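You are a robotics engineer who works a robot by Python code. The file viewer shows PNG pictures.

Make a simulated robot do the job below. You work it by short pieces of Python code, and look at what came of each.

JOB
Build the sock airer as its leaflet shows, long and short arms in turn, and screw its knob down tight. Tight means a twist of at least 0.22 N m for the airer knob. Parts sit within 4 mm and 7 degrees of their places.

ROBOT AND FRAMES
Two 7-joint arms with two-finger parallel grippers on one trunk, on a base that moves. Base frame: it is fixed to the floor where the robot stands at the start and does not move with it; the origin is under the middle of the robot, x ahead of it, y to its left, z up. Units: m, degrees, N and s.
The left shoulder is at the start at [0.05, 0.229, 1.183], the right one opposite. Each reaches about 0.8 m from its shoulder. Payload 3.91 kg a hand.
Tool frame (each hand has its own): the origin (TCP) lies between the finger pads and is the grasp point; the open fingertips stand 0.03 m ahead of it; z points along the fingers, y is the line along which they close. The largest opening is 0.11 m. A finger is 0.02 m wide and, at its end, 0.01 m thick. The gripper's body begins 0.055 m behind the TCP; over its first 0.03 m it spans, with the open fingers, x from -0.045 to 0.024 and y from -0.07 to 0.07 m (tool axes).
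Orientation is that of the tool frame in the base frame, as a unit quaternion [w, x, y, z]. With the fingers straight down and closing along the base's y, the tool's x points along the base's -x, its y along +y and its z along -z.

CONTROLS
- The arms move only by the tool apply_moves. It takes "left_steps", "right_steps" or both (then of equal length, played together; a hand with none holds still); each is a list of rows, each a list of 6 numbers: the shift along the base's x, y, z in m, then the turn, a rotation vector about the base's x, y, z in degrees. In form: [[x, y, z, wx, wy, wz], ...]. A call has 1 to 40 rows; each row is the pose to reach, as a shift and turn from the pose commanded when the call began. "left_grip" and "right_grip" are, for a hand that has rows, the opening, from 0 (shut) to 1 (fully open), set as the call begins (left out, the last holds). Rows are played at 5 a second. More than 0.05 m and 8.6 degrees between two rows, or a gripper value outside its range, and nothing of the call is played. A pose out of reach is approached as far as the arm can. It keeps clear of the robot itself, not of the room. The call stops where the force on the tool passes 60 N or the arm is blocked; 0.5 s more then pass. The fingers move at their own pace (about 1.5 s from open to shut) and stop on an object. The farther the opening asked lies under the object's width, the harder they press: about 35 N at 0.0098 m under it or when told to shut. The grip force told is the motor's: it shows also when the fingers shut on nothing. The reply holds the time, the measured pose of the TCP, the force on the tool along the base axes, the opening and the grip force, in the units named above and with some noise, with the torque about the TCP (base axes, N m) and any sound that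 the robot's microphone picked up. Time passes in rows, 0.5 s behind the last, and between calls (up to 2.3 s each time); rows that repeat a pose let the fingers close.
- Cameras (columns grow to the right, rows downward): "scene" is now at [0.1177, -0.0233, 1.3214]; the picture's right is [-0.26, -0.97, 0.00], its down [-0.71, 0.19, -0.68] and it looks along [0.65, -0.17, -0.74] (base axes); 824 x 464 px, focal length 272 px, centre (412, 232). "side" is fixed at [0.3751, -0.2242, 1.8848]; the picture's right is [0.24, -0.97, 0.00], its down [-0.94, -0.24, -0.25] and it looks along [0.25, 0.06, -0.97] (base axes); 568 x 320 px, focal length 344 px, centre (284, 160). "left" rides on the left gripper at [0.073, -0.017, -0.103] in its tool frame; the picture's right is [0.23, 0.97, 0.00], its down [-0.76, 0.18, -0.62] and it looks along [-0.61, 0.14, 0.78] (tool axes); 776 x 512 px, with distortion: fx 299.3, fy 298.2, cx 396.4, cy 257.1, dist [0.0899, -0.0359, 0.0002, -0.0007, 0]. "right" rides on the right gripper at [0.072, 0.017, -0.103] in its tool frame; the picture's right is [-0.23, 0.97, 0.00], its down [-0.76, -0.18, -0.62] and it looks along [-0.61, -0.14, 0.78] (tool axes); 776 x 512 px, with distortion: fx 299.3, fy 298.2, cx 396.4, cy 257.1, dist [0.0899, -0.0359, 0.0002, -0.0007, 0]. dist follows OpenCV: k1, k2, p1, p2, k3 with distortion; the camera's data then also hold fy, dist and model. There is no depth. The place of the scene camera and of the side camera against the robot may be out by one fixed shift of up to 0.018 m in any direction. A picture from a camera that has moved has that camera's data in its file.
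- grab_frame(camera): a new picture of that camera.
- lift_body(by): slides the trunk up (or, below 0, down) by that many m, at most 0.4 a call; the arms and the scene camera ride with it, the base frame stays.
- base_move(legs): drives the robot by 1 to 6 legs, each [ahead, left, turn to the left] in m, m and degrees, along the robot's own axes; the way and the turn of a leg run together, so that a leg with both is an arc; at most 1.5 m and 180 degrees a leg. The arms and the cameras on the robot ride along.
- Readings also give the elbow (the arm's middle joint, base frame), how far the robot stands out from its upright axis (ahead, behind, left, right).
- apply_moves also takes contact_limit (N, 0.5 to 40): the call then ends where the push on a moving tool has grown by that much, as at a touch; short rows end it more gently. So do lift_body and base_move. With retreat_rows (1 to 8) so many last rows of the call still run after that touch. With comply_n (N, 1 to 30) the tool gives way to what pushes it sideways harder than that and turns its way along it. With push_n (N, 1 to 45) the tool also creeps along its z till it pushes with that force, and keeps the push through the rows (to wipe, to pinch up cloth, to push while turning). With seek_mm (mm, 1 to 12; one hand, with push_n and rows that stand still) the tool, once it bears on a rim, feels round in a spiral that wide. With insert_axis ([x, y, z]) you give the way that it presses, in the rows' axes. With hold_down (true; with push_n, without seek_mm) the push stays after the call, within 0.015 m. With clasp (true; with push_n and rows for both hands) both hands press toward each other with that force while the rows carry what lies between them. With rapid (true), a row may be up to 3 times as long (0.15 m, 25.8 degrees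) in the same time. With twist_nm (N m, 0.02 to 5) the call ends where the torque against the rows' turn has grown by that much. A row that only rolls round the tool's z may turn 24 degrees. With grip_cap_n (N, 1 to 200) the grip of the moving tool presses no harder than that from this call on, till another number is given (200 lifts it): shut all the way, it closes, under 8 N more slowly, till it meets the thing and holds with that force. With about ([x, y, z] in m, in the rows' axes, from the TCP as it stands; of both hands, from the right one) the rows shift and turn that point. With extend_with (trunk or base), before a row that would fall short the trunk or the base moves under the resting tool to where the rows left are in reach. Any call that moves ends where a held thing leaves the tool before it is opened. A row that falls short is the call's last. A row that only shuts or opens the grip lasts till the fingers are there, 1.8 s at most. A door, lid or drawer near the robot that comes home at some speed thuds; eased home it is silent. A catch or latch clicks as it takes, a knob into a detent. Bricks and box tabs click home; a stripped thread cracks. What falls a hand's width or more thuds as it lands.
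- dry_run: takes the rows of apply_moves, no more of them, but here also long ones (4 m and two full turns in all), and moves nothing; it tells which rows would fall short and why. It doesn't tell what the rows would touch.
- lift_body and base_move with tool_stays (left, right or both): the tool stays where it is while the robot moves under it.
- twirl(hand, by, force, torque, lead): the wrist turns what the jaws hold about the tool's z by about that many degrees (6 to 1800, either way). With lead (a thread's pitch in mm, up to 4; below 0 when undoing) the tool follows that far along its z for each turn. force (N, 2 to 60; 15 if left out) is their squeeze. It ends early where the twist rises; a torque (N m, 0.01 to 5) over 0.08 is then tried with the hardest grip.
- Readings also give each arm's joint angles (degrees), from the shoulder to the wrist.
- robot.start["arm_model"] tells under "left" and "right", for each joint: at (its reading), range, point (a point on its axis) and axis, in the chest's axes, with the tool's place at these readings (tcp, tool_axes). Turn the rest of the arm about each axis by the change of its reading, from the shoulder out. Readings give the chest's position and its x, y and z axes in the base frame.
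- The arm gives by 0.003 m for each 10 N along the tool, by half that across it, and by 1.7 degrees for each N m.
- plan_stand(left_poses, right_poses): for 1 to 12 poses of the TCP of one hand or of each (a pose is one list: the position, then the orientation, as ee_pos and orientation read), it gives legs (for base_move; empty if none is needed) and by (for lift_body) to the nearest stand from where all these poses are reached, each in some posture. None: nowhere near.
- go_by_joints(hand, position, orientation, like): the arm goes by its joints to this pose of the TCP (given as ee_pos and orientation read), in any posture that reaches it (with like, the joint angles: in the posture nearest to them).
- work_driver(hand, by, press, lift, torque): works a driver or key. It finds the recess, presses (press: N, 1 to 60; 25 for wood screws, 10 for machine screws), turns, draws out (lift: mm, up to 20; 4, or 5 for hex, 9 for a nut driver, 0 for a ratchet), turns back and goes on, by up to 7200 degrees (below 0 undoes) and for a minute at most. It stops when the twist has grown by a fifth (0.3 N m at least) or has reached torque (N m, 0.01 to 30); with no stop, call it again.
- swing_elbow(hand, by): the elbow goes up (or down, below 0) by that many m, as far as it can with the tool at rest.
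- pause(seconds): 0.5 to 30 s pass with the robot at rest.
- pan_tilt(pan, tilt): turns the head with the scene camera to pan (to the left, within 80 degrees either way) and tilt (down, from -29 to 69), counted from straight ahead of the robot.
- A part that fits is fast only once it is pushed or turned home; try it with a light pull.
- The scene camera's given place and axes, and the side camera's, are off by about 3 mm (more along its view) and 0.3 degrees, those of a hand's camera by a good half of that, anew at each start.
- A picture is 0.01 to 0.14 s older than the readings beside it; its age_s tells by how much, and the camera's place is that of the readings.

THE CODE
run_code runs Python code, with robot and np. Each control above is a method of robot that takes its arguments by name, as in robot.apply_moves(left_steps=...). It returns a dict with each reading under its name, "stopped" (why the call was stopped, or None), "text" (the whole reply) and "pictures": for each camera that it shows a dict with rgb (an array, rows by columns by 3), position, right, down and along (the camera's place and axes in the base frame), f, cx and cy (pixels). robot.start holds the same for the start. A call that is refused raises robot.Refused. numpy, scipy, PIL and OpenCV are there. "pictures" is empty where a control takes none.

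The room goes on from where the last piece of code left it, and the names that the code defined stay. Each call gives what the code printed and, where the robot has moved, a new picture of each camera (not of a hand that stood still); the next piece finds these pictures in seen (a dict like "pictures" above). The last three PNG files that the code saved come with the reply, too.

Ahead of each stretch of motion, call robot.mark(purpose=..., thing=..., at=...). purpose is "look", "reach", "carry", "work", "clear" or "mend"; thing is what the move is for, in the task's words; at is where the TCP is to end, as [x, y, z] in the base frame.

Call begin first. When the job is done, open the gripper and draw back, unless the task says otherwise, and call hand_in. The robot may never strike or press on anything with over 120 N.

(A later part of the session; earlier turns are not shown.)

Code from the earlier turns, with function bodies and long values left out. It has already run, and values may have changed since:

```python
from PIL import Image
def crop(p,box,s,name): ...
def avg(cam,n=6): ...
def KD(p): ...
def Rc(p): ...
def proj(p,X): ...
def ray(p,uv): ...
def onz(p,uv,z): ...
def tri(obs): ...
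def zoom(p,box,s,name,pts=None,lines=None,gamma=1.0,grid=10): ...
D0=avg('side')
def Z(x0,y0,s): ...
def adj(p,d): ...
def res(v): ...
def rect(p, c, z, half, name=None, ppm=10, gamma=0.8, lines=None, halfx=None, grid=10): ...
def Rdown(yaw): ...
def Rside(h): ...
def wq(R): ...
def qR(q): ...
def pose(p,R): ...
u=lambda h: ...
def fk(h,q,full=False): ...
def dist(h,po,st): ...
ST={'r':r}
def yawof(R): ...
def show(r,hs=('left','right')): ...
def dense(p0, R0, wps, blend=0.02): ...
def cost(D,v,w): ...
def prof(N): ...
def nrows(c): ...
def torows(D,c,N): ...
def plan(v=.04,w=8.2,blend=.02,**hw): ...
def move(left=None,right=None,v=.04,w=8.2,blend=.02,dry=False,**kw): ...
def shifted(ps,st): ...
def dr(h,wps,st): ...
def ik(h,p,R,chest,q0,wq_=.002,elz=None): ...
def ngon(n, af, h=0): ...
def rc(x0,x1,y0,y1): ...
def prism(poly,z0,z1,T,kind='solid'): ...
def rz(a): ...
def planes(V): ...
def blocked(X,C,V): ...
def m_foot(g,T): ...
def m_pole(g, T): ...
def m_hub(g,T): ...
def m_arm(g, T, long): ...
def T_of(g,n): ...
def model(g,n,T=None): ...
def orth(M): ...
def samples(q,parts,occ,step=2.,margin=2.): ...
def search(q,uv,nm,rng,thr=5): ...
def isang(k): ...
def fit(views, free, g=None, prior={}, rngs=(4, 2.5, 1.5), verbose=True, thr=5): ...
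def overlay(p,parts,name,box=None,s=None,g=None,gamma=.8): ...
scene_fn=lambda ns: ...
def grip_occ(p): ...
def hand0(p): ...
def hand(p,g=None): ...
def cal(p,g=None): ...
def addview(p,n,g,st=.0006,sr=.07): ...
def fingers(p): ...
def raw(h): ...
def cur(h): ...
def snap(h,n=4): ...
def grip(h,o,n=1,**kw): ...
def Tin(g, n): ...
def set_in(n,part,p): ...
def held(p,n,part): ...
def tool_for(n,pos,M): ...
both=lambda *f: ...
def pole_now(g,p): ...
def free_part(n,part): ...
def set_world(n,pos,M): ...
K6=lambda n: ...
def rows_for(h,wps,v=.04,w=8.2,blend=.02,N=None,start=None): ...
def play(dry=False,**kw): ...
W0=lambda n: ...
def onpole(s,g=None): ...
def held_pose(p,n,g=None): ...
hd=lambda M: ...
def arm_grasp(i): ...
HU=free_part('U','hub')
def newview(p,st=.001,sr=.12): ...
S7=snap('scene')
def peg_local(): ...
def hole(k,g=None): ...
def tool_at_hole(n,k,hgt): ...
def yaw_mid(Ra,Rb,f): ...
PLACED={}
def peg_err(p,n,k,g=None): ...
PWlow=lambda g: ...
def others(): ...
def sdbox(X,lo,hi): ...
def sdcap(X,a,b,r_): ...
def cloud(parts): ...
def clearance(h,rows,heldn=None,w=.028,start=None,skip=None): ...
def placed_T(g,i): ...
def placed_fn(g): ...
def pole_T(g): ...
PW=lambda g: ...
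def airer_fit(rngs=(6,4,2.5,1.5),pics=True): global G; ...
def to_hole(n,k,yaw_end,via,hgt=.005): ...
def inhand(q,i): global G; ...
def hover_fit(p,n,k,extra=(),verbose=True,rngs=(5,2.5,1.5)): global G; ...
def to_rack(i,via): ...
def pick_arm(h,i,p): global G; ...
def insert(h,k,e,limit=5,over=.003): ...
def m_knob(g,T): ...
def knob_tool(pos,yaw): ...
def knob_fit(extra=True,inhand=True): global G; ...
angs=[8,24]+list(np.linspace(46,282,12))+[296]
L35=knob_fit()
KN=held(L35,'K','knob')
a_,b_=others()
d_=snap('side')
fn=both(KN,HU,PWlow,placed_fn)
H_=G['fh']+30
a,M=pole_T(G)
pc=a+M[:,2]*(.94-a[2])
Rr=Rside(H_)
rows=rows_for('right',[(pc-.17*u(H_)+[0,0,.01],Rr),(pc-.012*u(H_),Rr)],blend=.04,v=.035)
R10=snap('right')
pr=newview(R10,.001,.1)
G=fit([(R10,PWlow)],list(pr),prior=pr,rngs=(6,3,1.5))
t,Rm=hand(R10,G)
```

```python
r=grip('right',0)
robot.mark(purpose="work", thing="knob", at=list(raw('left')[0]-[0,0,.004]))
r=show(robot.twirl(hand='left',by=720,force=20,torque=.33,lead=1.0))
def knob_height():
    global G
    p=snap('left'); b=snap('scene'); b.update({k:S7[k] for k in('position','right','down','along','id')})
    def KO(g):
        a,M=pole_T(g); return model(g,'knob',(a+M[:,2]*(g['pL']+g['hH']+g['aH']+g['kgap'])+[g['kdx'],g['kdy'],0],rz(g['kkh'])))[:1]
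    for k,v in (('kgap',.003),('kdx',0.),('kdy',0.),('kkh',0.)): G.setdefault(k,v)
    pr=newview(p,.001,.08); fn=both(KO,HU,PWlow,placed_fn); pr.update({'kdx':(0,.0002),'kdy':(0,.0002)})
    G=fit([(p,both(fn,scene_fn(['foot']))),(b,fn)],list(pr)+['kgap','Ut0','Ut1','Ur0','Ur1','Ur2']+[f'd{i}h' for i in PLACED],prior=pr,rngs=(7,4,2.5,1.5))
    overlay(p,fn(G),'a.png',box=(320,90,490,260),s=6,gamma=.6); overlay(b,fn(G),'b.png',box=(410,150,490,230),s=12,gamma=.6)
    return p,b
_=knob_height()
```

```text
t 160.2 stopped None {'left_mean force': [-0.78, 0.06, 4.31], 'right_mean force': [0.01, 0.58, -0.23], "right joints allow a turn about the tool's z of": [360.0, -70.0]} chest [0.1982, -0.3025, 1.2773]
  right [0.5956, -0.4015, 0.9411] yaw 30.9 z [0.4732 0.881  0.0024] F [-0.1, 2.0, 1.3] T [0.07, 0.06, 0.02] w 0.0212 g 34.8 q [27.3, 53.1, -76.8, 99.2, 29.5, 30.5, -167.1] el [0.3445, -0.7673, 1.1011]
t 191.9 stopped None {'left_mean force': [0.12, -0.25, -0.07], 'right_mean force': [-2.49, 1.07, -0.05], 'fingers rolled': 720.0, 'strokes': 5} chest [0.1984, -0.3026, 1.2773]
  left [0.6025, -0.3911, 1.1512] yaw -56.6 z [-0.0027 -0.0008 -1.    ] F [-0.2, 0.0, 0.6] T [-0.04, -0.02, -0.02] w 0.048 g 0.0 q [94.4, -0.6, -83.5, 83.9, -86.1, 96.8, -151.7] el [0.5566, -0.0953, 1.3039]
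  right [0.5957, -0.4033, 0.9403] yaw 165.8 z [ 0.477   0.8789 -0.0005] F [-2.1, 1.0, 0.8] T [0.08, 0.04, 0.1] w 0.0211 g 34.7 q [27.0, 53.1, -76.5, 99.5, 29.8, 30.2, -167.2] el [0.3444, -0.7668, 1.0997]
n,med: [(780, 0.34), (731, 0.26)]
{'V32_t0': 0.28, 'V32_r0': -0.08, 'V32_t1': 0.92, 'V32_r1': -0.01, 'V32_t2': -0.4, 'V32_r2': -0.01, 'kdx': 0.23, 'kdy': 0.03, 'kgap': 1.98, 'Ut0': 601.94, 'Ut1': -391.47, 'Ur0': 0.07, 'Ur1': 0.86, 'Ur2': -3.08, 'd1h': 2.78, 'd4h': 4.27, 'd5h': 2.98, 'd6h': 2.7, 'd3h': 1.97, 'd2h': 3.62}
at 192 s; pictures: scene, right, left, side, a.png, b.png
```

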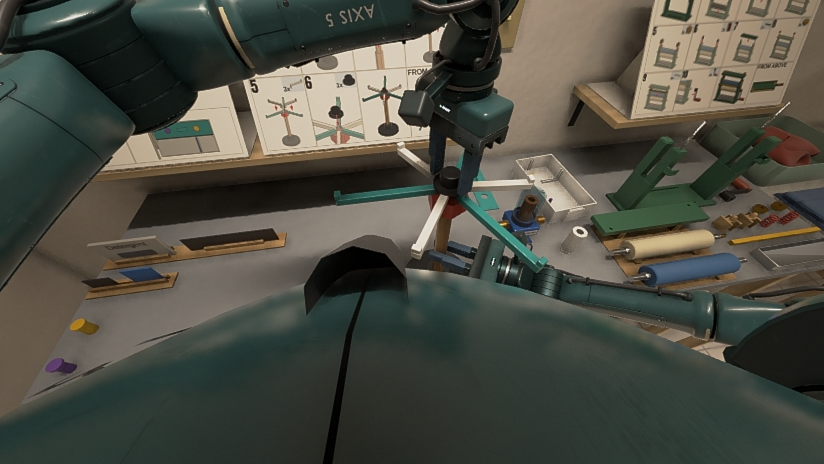

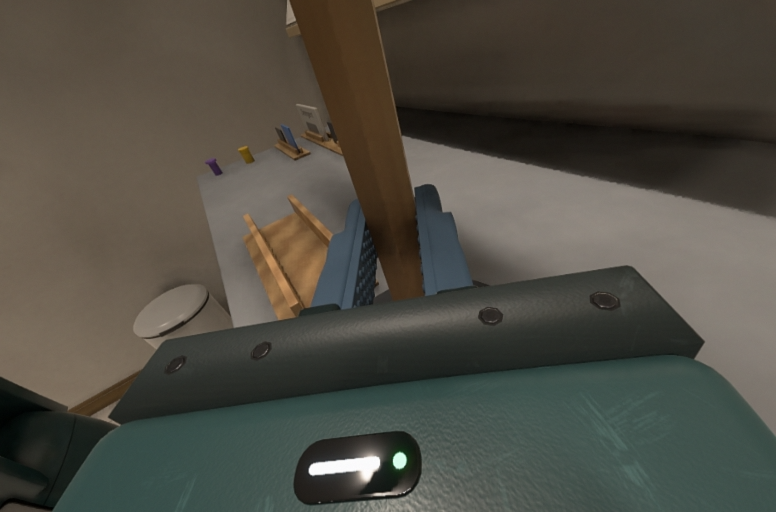

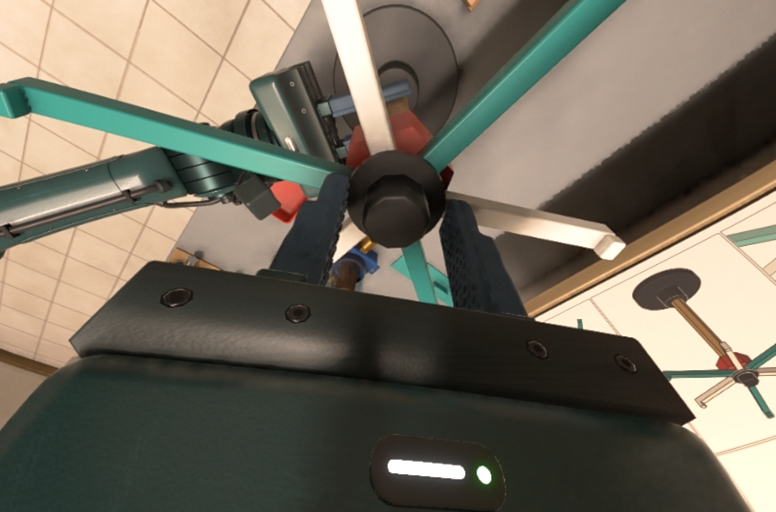

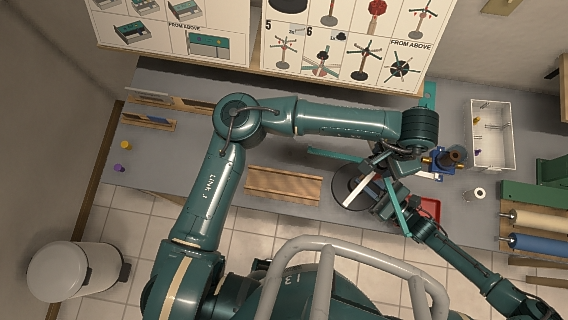

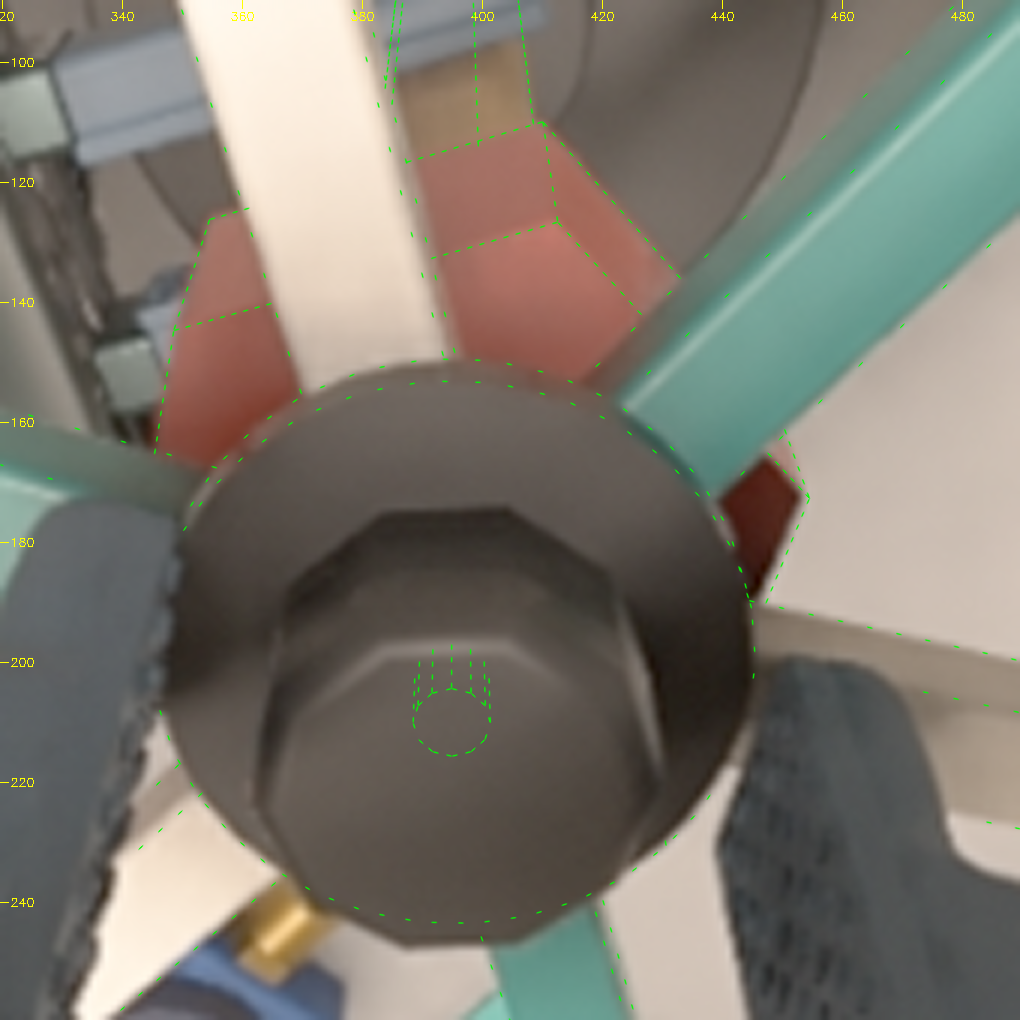

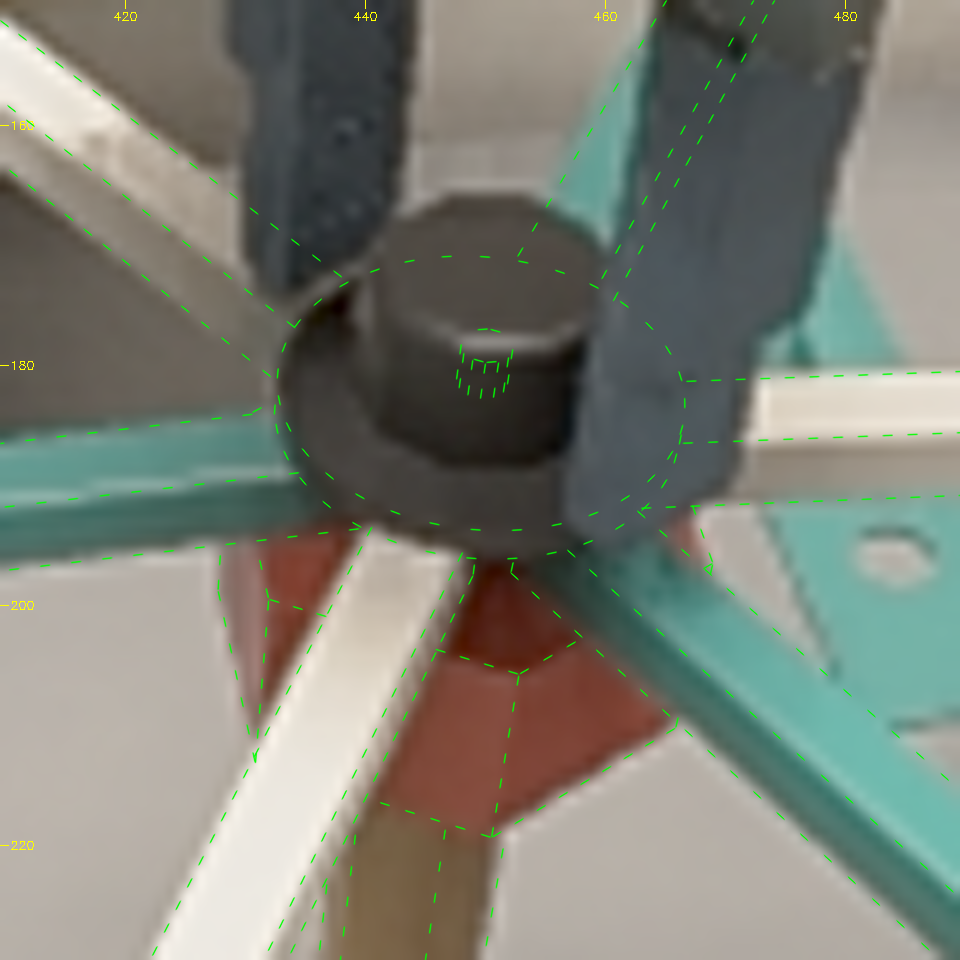

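```python
robot.mark(purpose="work", thing="knob", at=list(raw('left')[0]-[0,0,.002]))
r=show(robot.twirl(hand='left',by=1080,force=20,torque=.33,lead=1.0)); print(r['text'][-500:])
G['kgap']=.0005
for i in PLACED: G[f'd{i}h']=1.5
_=knob_height()
```

```text
t 224.7 stopped the twist at the wrist rose to the torque asked for {'left_mean force': [-0.14, -0.15, -0.03], 'right_mean force': [-1.77, 0.97, 0.35], 'fingers rolled': 477.0, 'strokes': 6} chest [0.1984, -0.3026, 1.2773]
  left [0.6028, -0.3913, 1.1516] yaw 125.1 z [ 0.0089 -0.0001 -1.    ] F [-0.4, -0.1, 0.4] T [-0.01, 0.02, 0.01] w 0.0483 g 0.0 q [97.9, -0.2, -87.2, 84.5, -82.9, 93.4, 30.1] el [0.5587, -0.0971, 1.3211]
  right [0.5958, -0.4033, 0.9403] yaw 165.8 z [ 0.477   0.8789 -0.0005] F [-2.7, 1.4, 0.4] T [0.07, 0.07, 0.13] w 0.0211 g 35.1 q [27.0, 53.1, -76.4, 99.5, 29.8, 30.1, -167.2] el [0.3455, -0.7695, 1.1018]
er_force: 35.1
right_joint angles: [27.0, 53.1, -76.4, 99.5, 29.8, 30.1, -167.2]
right_elbow: [0.3455, -0.7695, 1.1018]
trunk travel left (down, up): [-0.498, 0.005]
robot x, y, heading: [0.2006, -0.3048, 0.1]
stands out: [0.484, 0.295, 0.295, 0.533]
chest position: [0.1984, -0.3026, 1.2773]
chest axes: [[1.0, 0.0001, 0.0002], [-0.0001, 1.0, -0.0001], [-0.0002, 0.0001, 1.0]]
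head pan, tilt: [-5.0, 52.1]
fingers rolled: 477.0
strokes: 6
stopped: the twist at the wrist rose to the torque asked for
n,med: [(811, 0.35), (754, 0.26)]
{'V33_t0': -0.09, 'V33_r0': -0.07, 'V33_t1': 0.75, 'V33_r1': 0.2, 'V33_t2': 0.37, 'V33_r2': -0.03, 'kdx': -0.02, 'kdy': 0.06, 'kgap': 0.89, 'Ut0': 602.12, 'Ut1': -391.16, 'Ur0': 0.02, 'Ur1': 0.53, 'Ur2': -3.16, 'd1h': 0.12, 'd4h': 4.07, 'd5h': -0.09, 'd6h': -0.11, 'd3h': 0.07, 'd2h': 0.8}
at 225 s; pictures: scene, left, side, a.png, b.png
```

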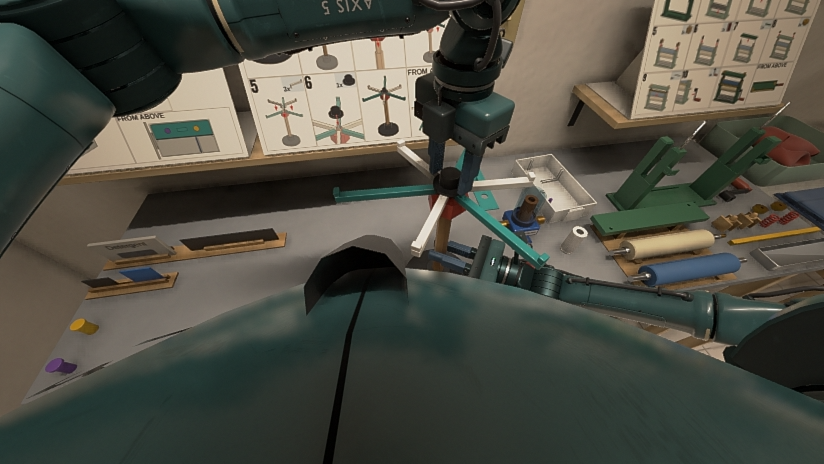

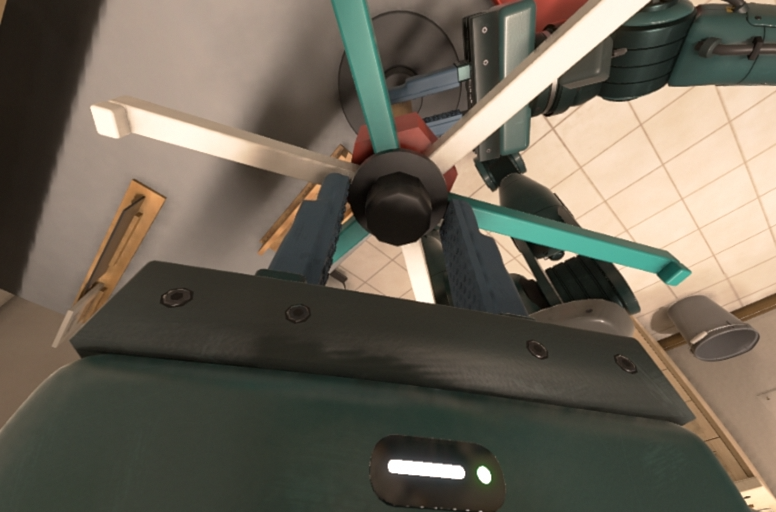

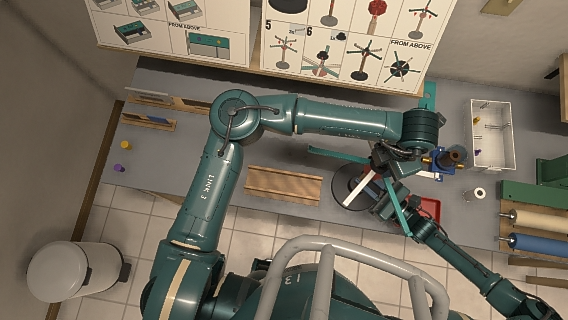

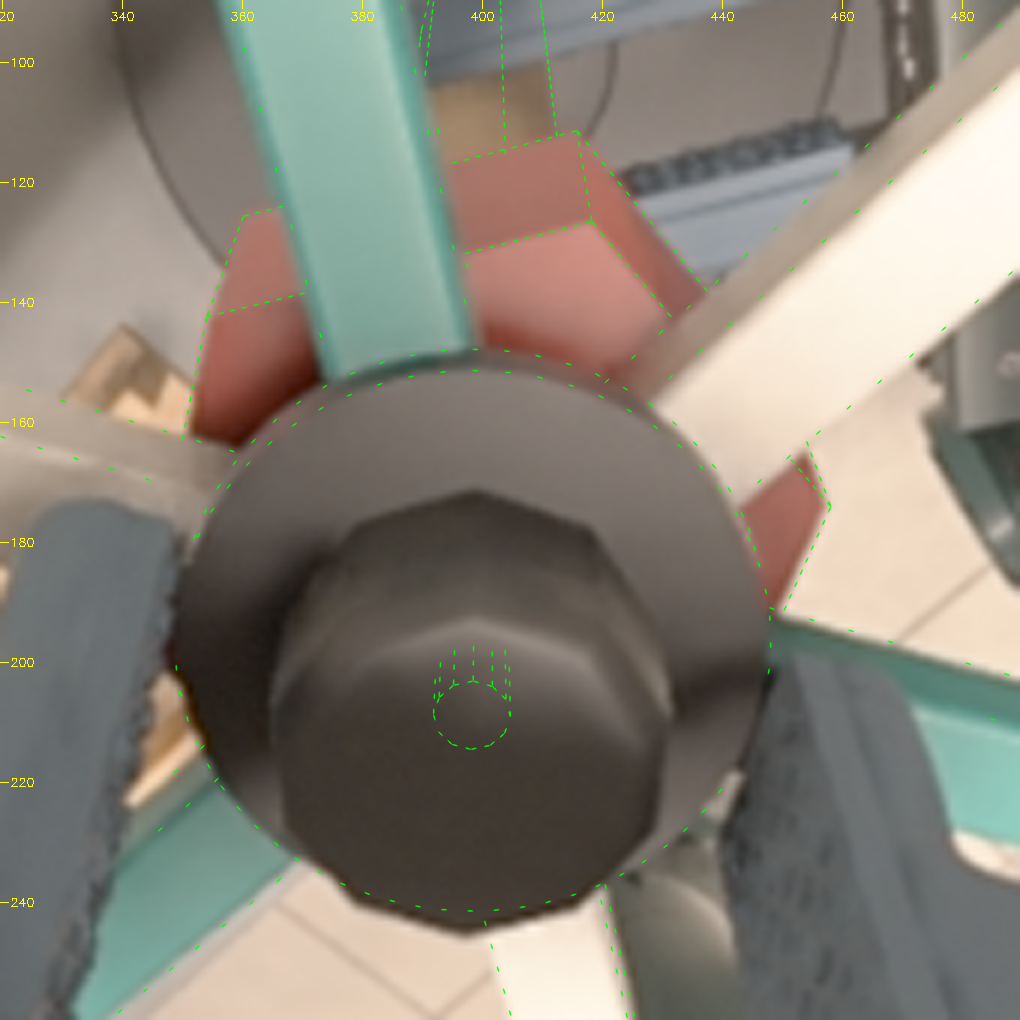

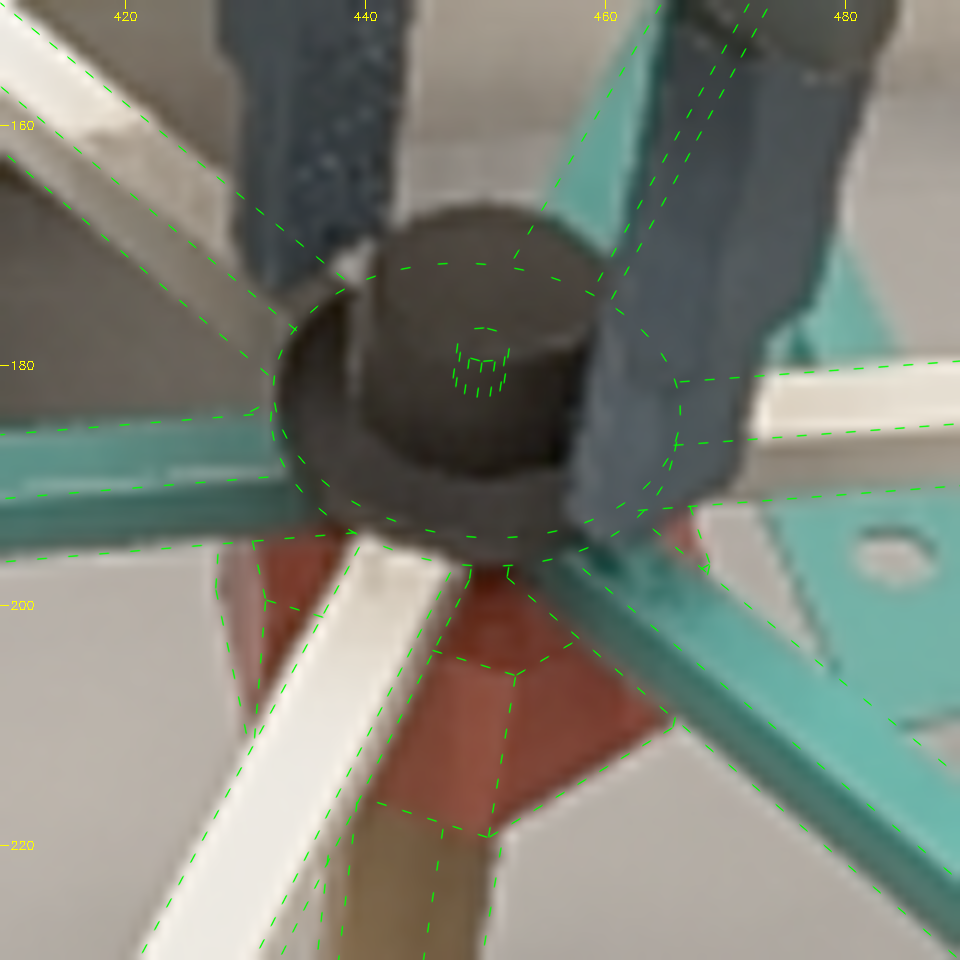

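```python
pl,Rl=raw('left'); pr_,Rr_=raw('right')
rl=rows_for('left',[(pl+[0,0,.07],Rl),(np.array([.56,-.14,1.22]),Rl)],start=(pl,Rl),blend=.03,v=.035)
rr=W0(3)+rows_for('right',[(pr_-.19*u(H_)+[0,0,.005],Rr_)],start=(pr_,Rr_),v=.03)
clearance('left',rl,w=.048); clearance('right',rr,w=.049)
robot.mark(purpose="clear", thing="sock airer", at=[.56,-.14,1.22])
r=play(left_steps=rl,right_steps=rr,right_grip=.5)
b=snap('scene'); b.update({k:S7[k] for k in('position','right','down','along','id')}); d=snap('side'); d['id']='D0'; Rf=snap('right'); Lf=snap('left')
def KO(g):
    a,M=pole_T(g); return model(g,'knob',(a+M[:,2]*(g['pL']+g['hH']+g['aH']+g['kgap']),rz(0)))[:1]
fn=both(KO,HU,PWlow,placed_fn,scene_fn(['foot'])); G['d4h']=0.; pr=newview(Rf,.001,.1)
G=fit([(b,fn),(d,fn),(Rf,fn)],list(pr)+['fx','fy','kgap']+K6('U')+[f'{c}{i}h' for i in PLACED for c in 'de'],prior=pr,rngs=(5,3,1.5))
zoom(b,(310,110,570,290),5,'a.png',grid=0); zoom(d,(230,90,470,250),6,'b.png',grid=0)
Image.fromarray(np.vstack([D0['rgb'],d['rgb']])).resize((1136,1280),Image.BICUBIC).save('c.png')
```

```text
fing15 fing21 fing30 fing41 fing53 fing66 fing68 fing73 fing80 fing80 fing79 fing73 fing70 fing70 fing71 fing74 fing80 fing86 fing91 fing98 fing101 fing104
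fing12 fing12 fing12 fing12 fing12 fing12 fing12 fing12 fing12 fing14 fing24 fing36 fing47 fing59 fing72 fing84 fing97 fing106 fing113 fing121 fing127 fing133 fing136 fing139
t 227.6 stopped None {"left joints allow a turn about the tool's z of": [190.0, -160.0], "right joints allow a turn about the tool's z of": [340.0, -10.0]} chest [0.1986, -0.3027, 1.277]
  left [0.5602, -0.1397, 1.2187] yaw 125.1 z [ 0.0089 -0.0001 -1.    ] F [0.3, -0.3, -0.2] T [0.0, 0.01, 0.02] w 0.0483 g 0.0 q [104.7, 46.7, -80.4, 119.4, -71.4, 102.2, 20.6] el [0.467, 0.1393, 1.3355]
  right [0.5051, -0.5695, 0.9467] yaw 157.5 z [ 0.4815  0.8765 -0.0008] F [-0.6, 0.8, 0.1] T [0.02, 0.03, -0.01] w 0.0553 g 0.1 q [1.6, 76.4, -60.8, 99.9, 22.1, 55.6, -161.0] el [0.2582, -0.8292, 1.1911]
n,med: [(865, 0.22), (654, 0.18), (240, 0.27)]
{'V34_t0': -0.64, 'V34_r0': 0.03, 'V34_t1': -0.77, 'V34_r1': -0.06, 'V34_t2': 1.5, 'V34_r2': 0.02, 'fx': 600.19, 'fy': -391.07, 'kgap': 0.08, 'Ut0': 600.66, 'Ut1': -391.22, 'Ut2': 1072.85, 'Ur0': -0.33, 'Ur1': -0.63, 'Ur2': -3.2, 'd1h': -0.29, 'e1h': 0.34, 'd4h': 0.87, 'e4h': 0.92, 'd5h': -0.16, 'e5h': 0.74, 'd6h': 0.56, 'e6h': 0.38, 'd3h': 0.34, 'e3h': 0.39, 'd2h': -0.85, 'e2h': 0.17}
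at 228 s; pictures: scene, right, left, side, a.png, b.png, c.png
```

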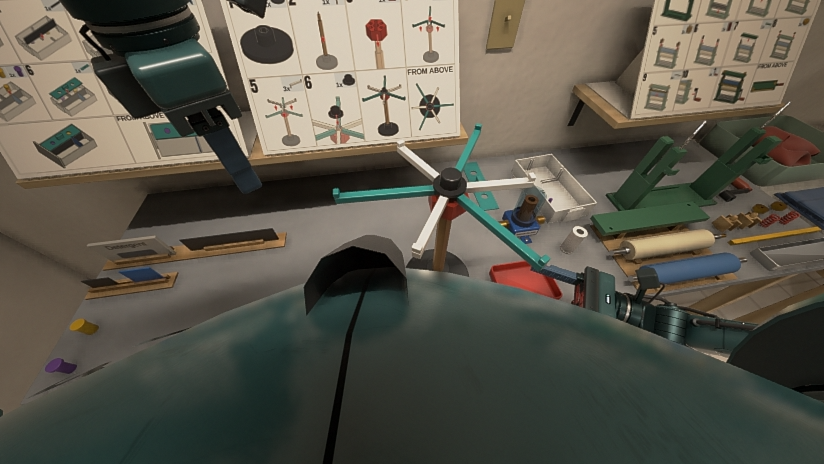

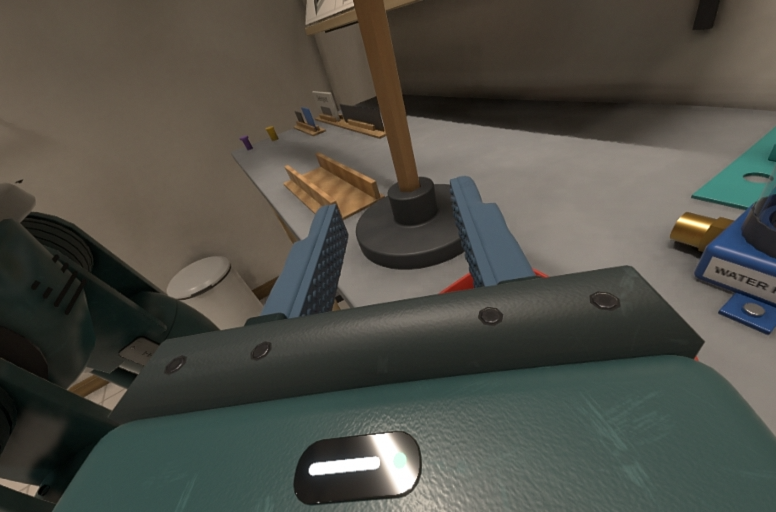

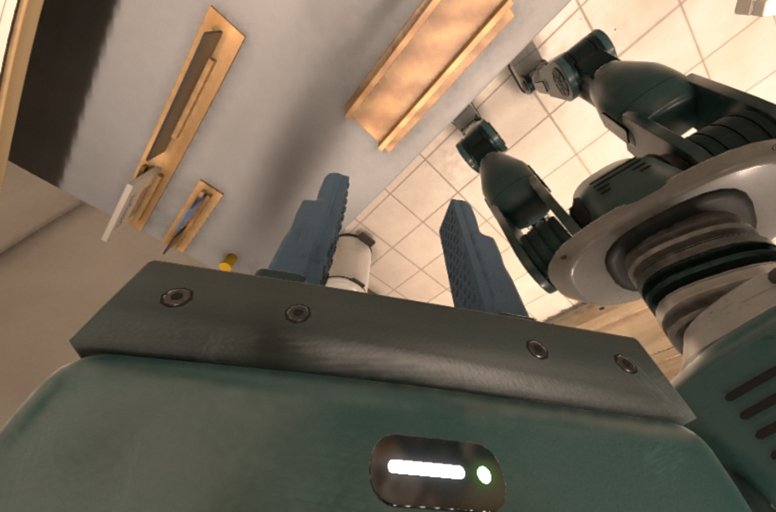

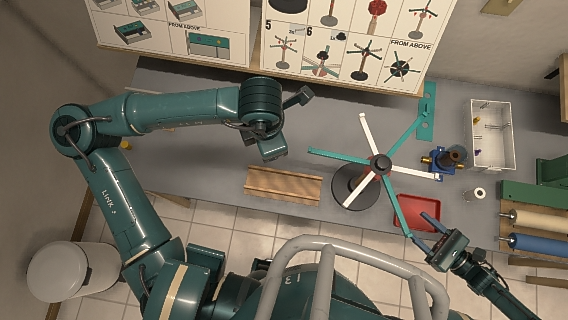

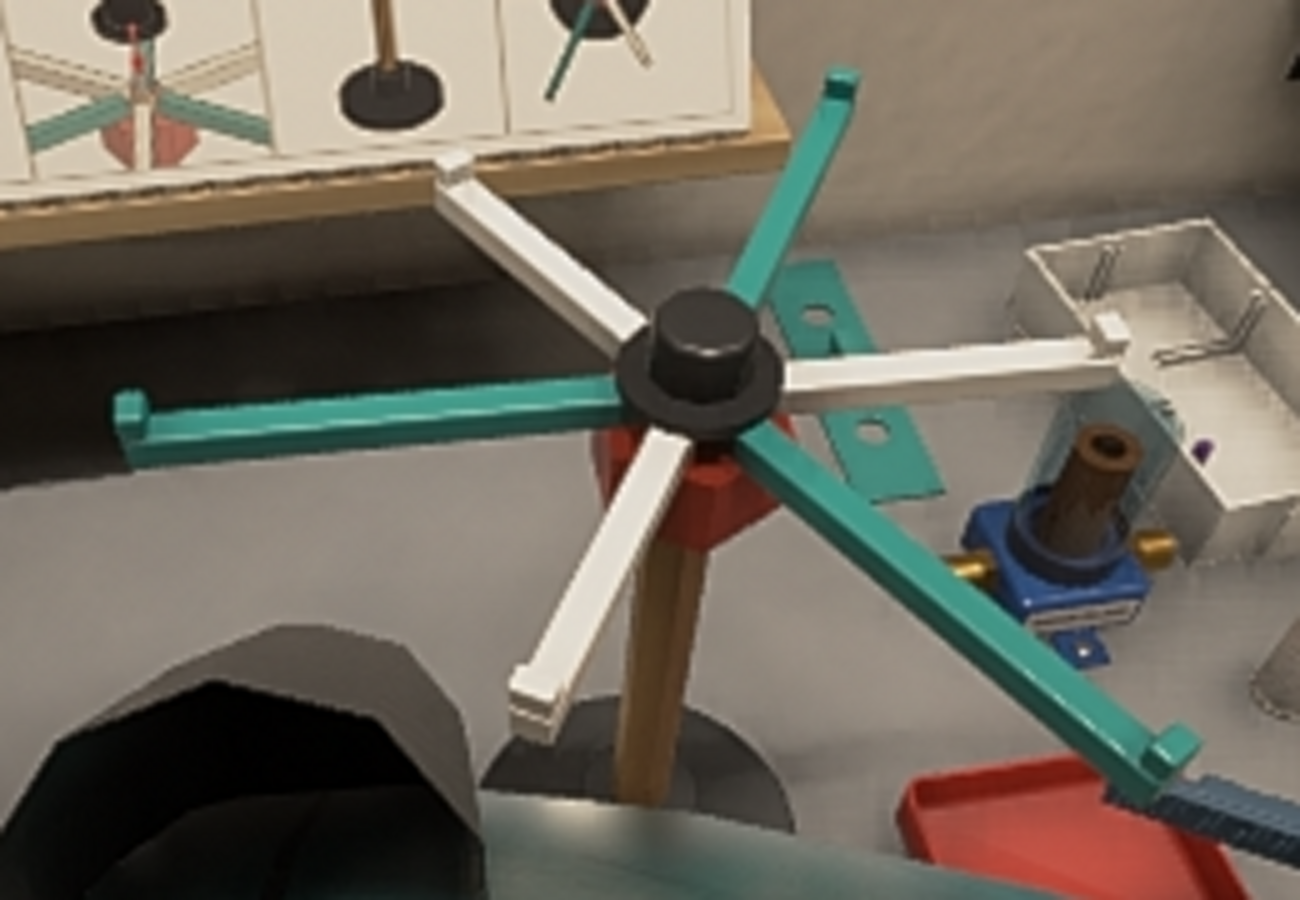

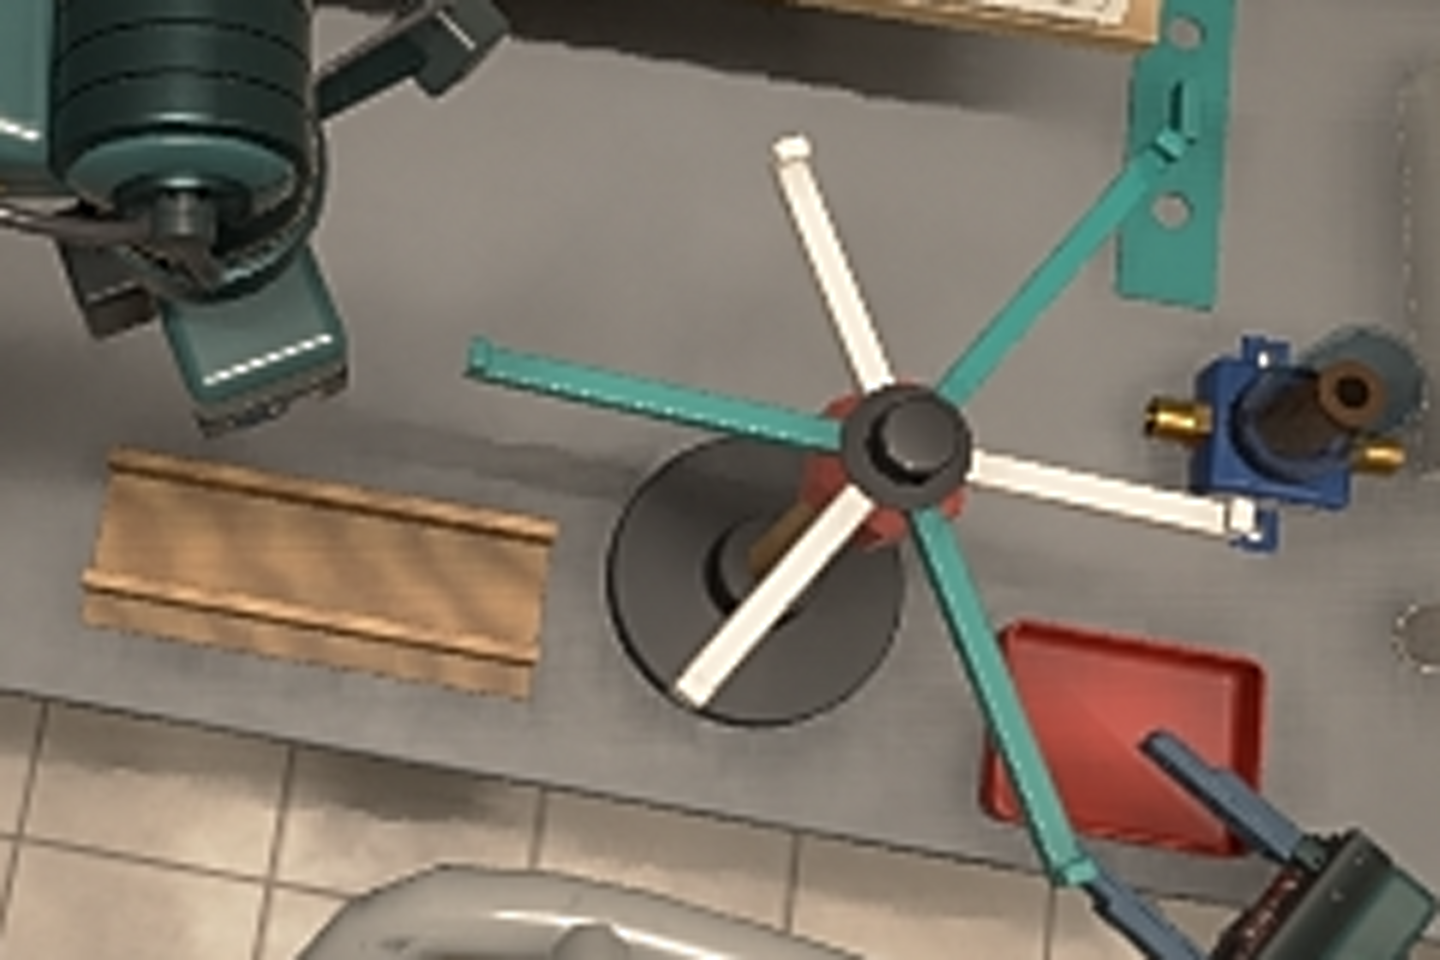

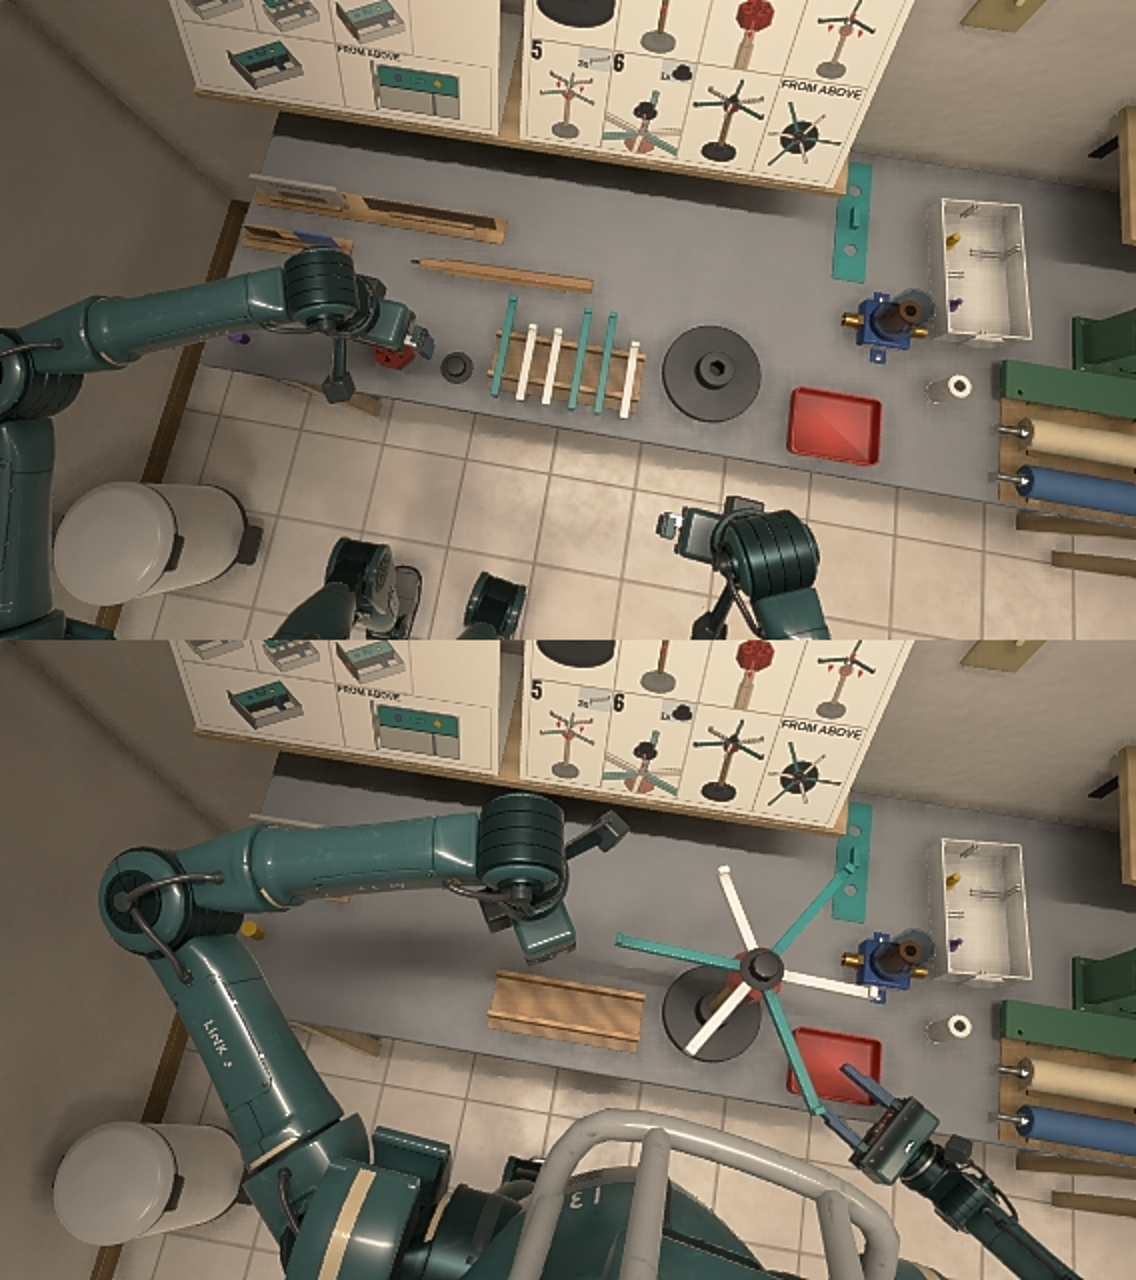

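Request:
hand_in()

```text
Handed in.
```

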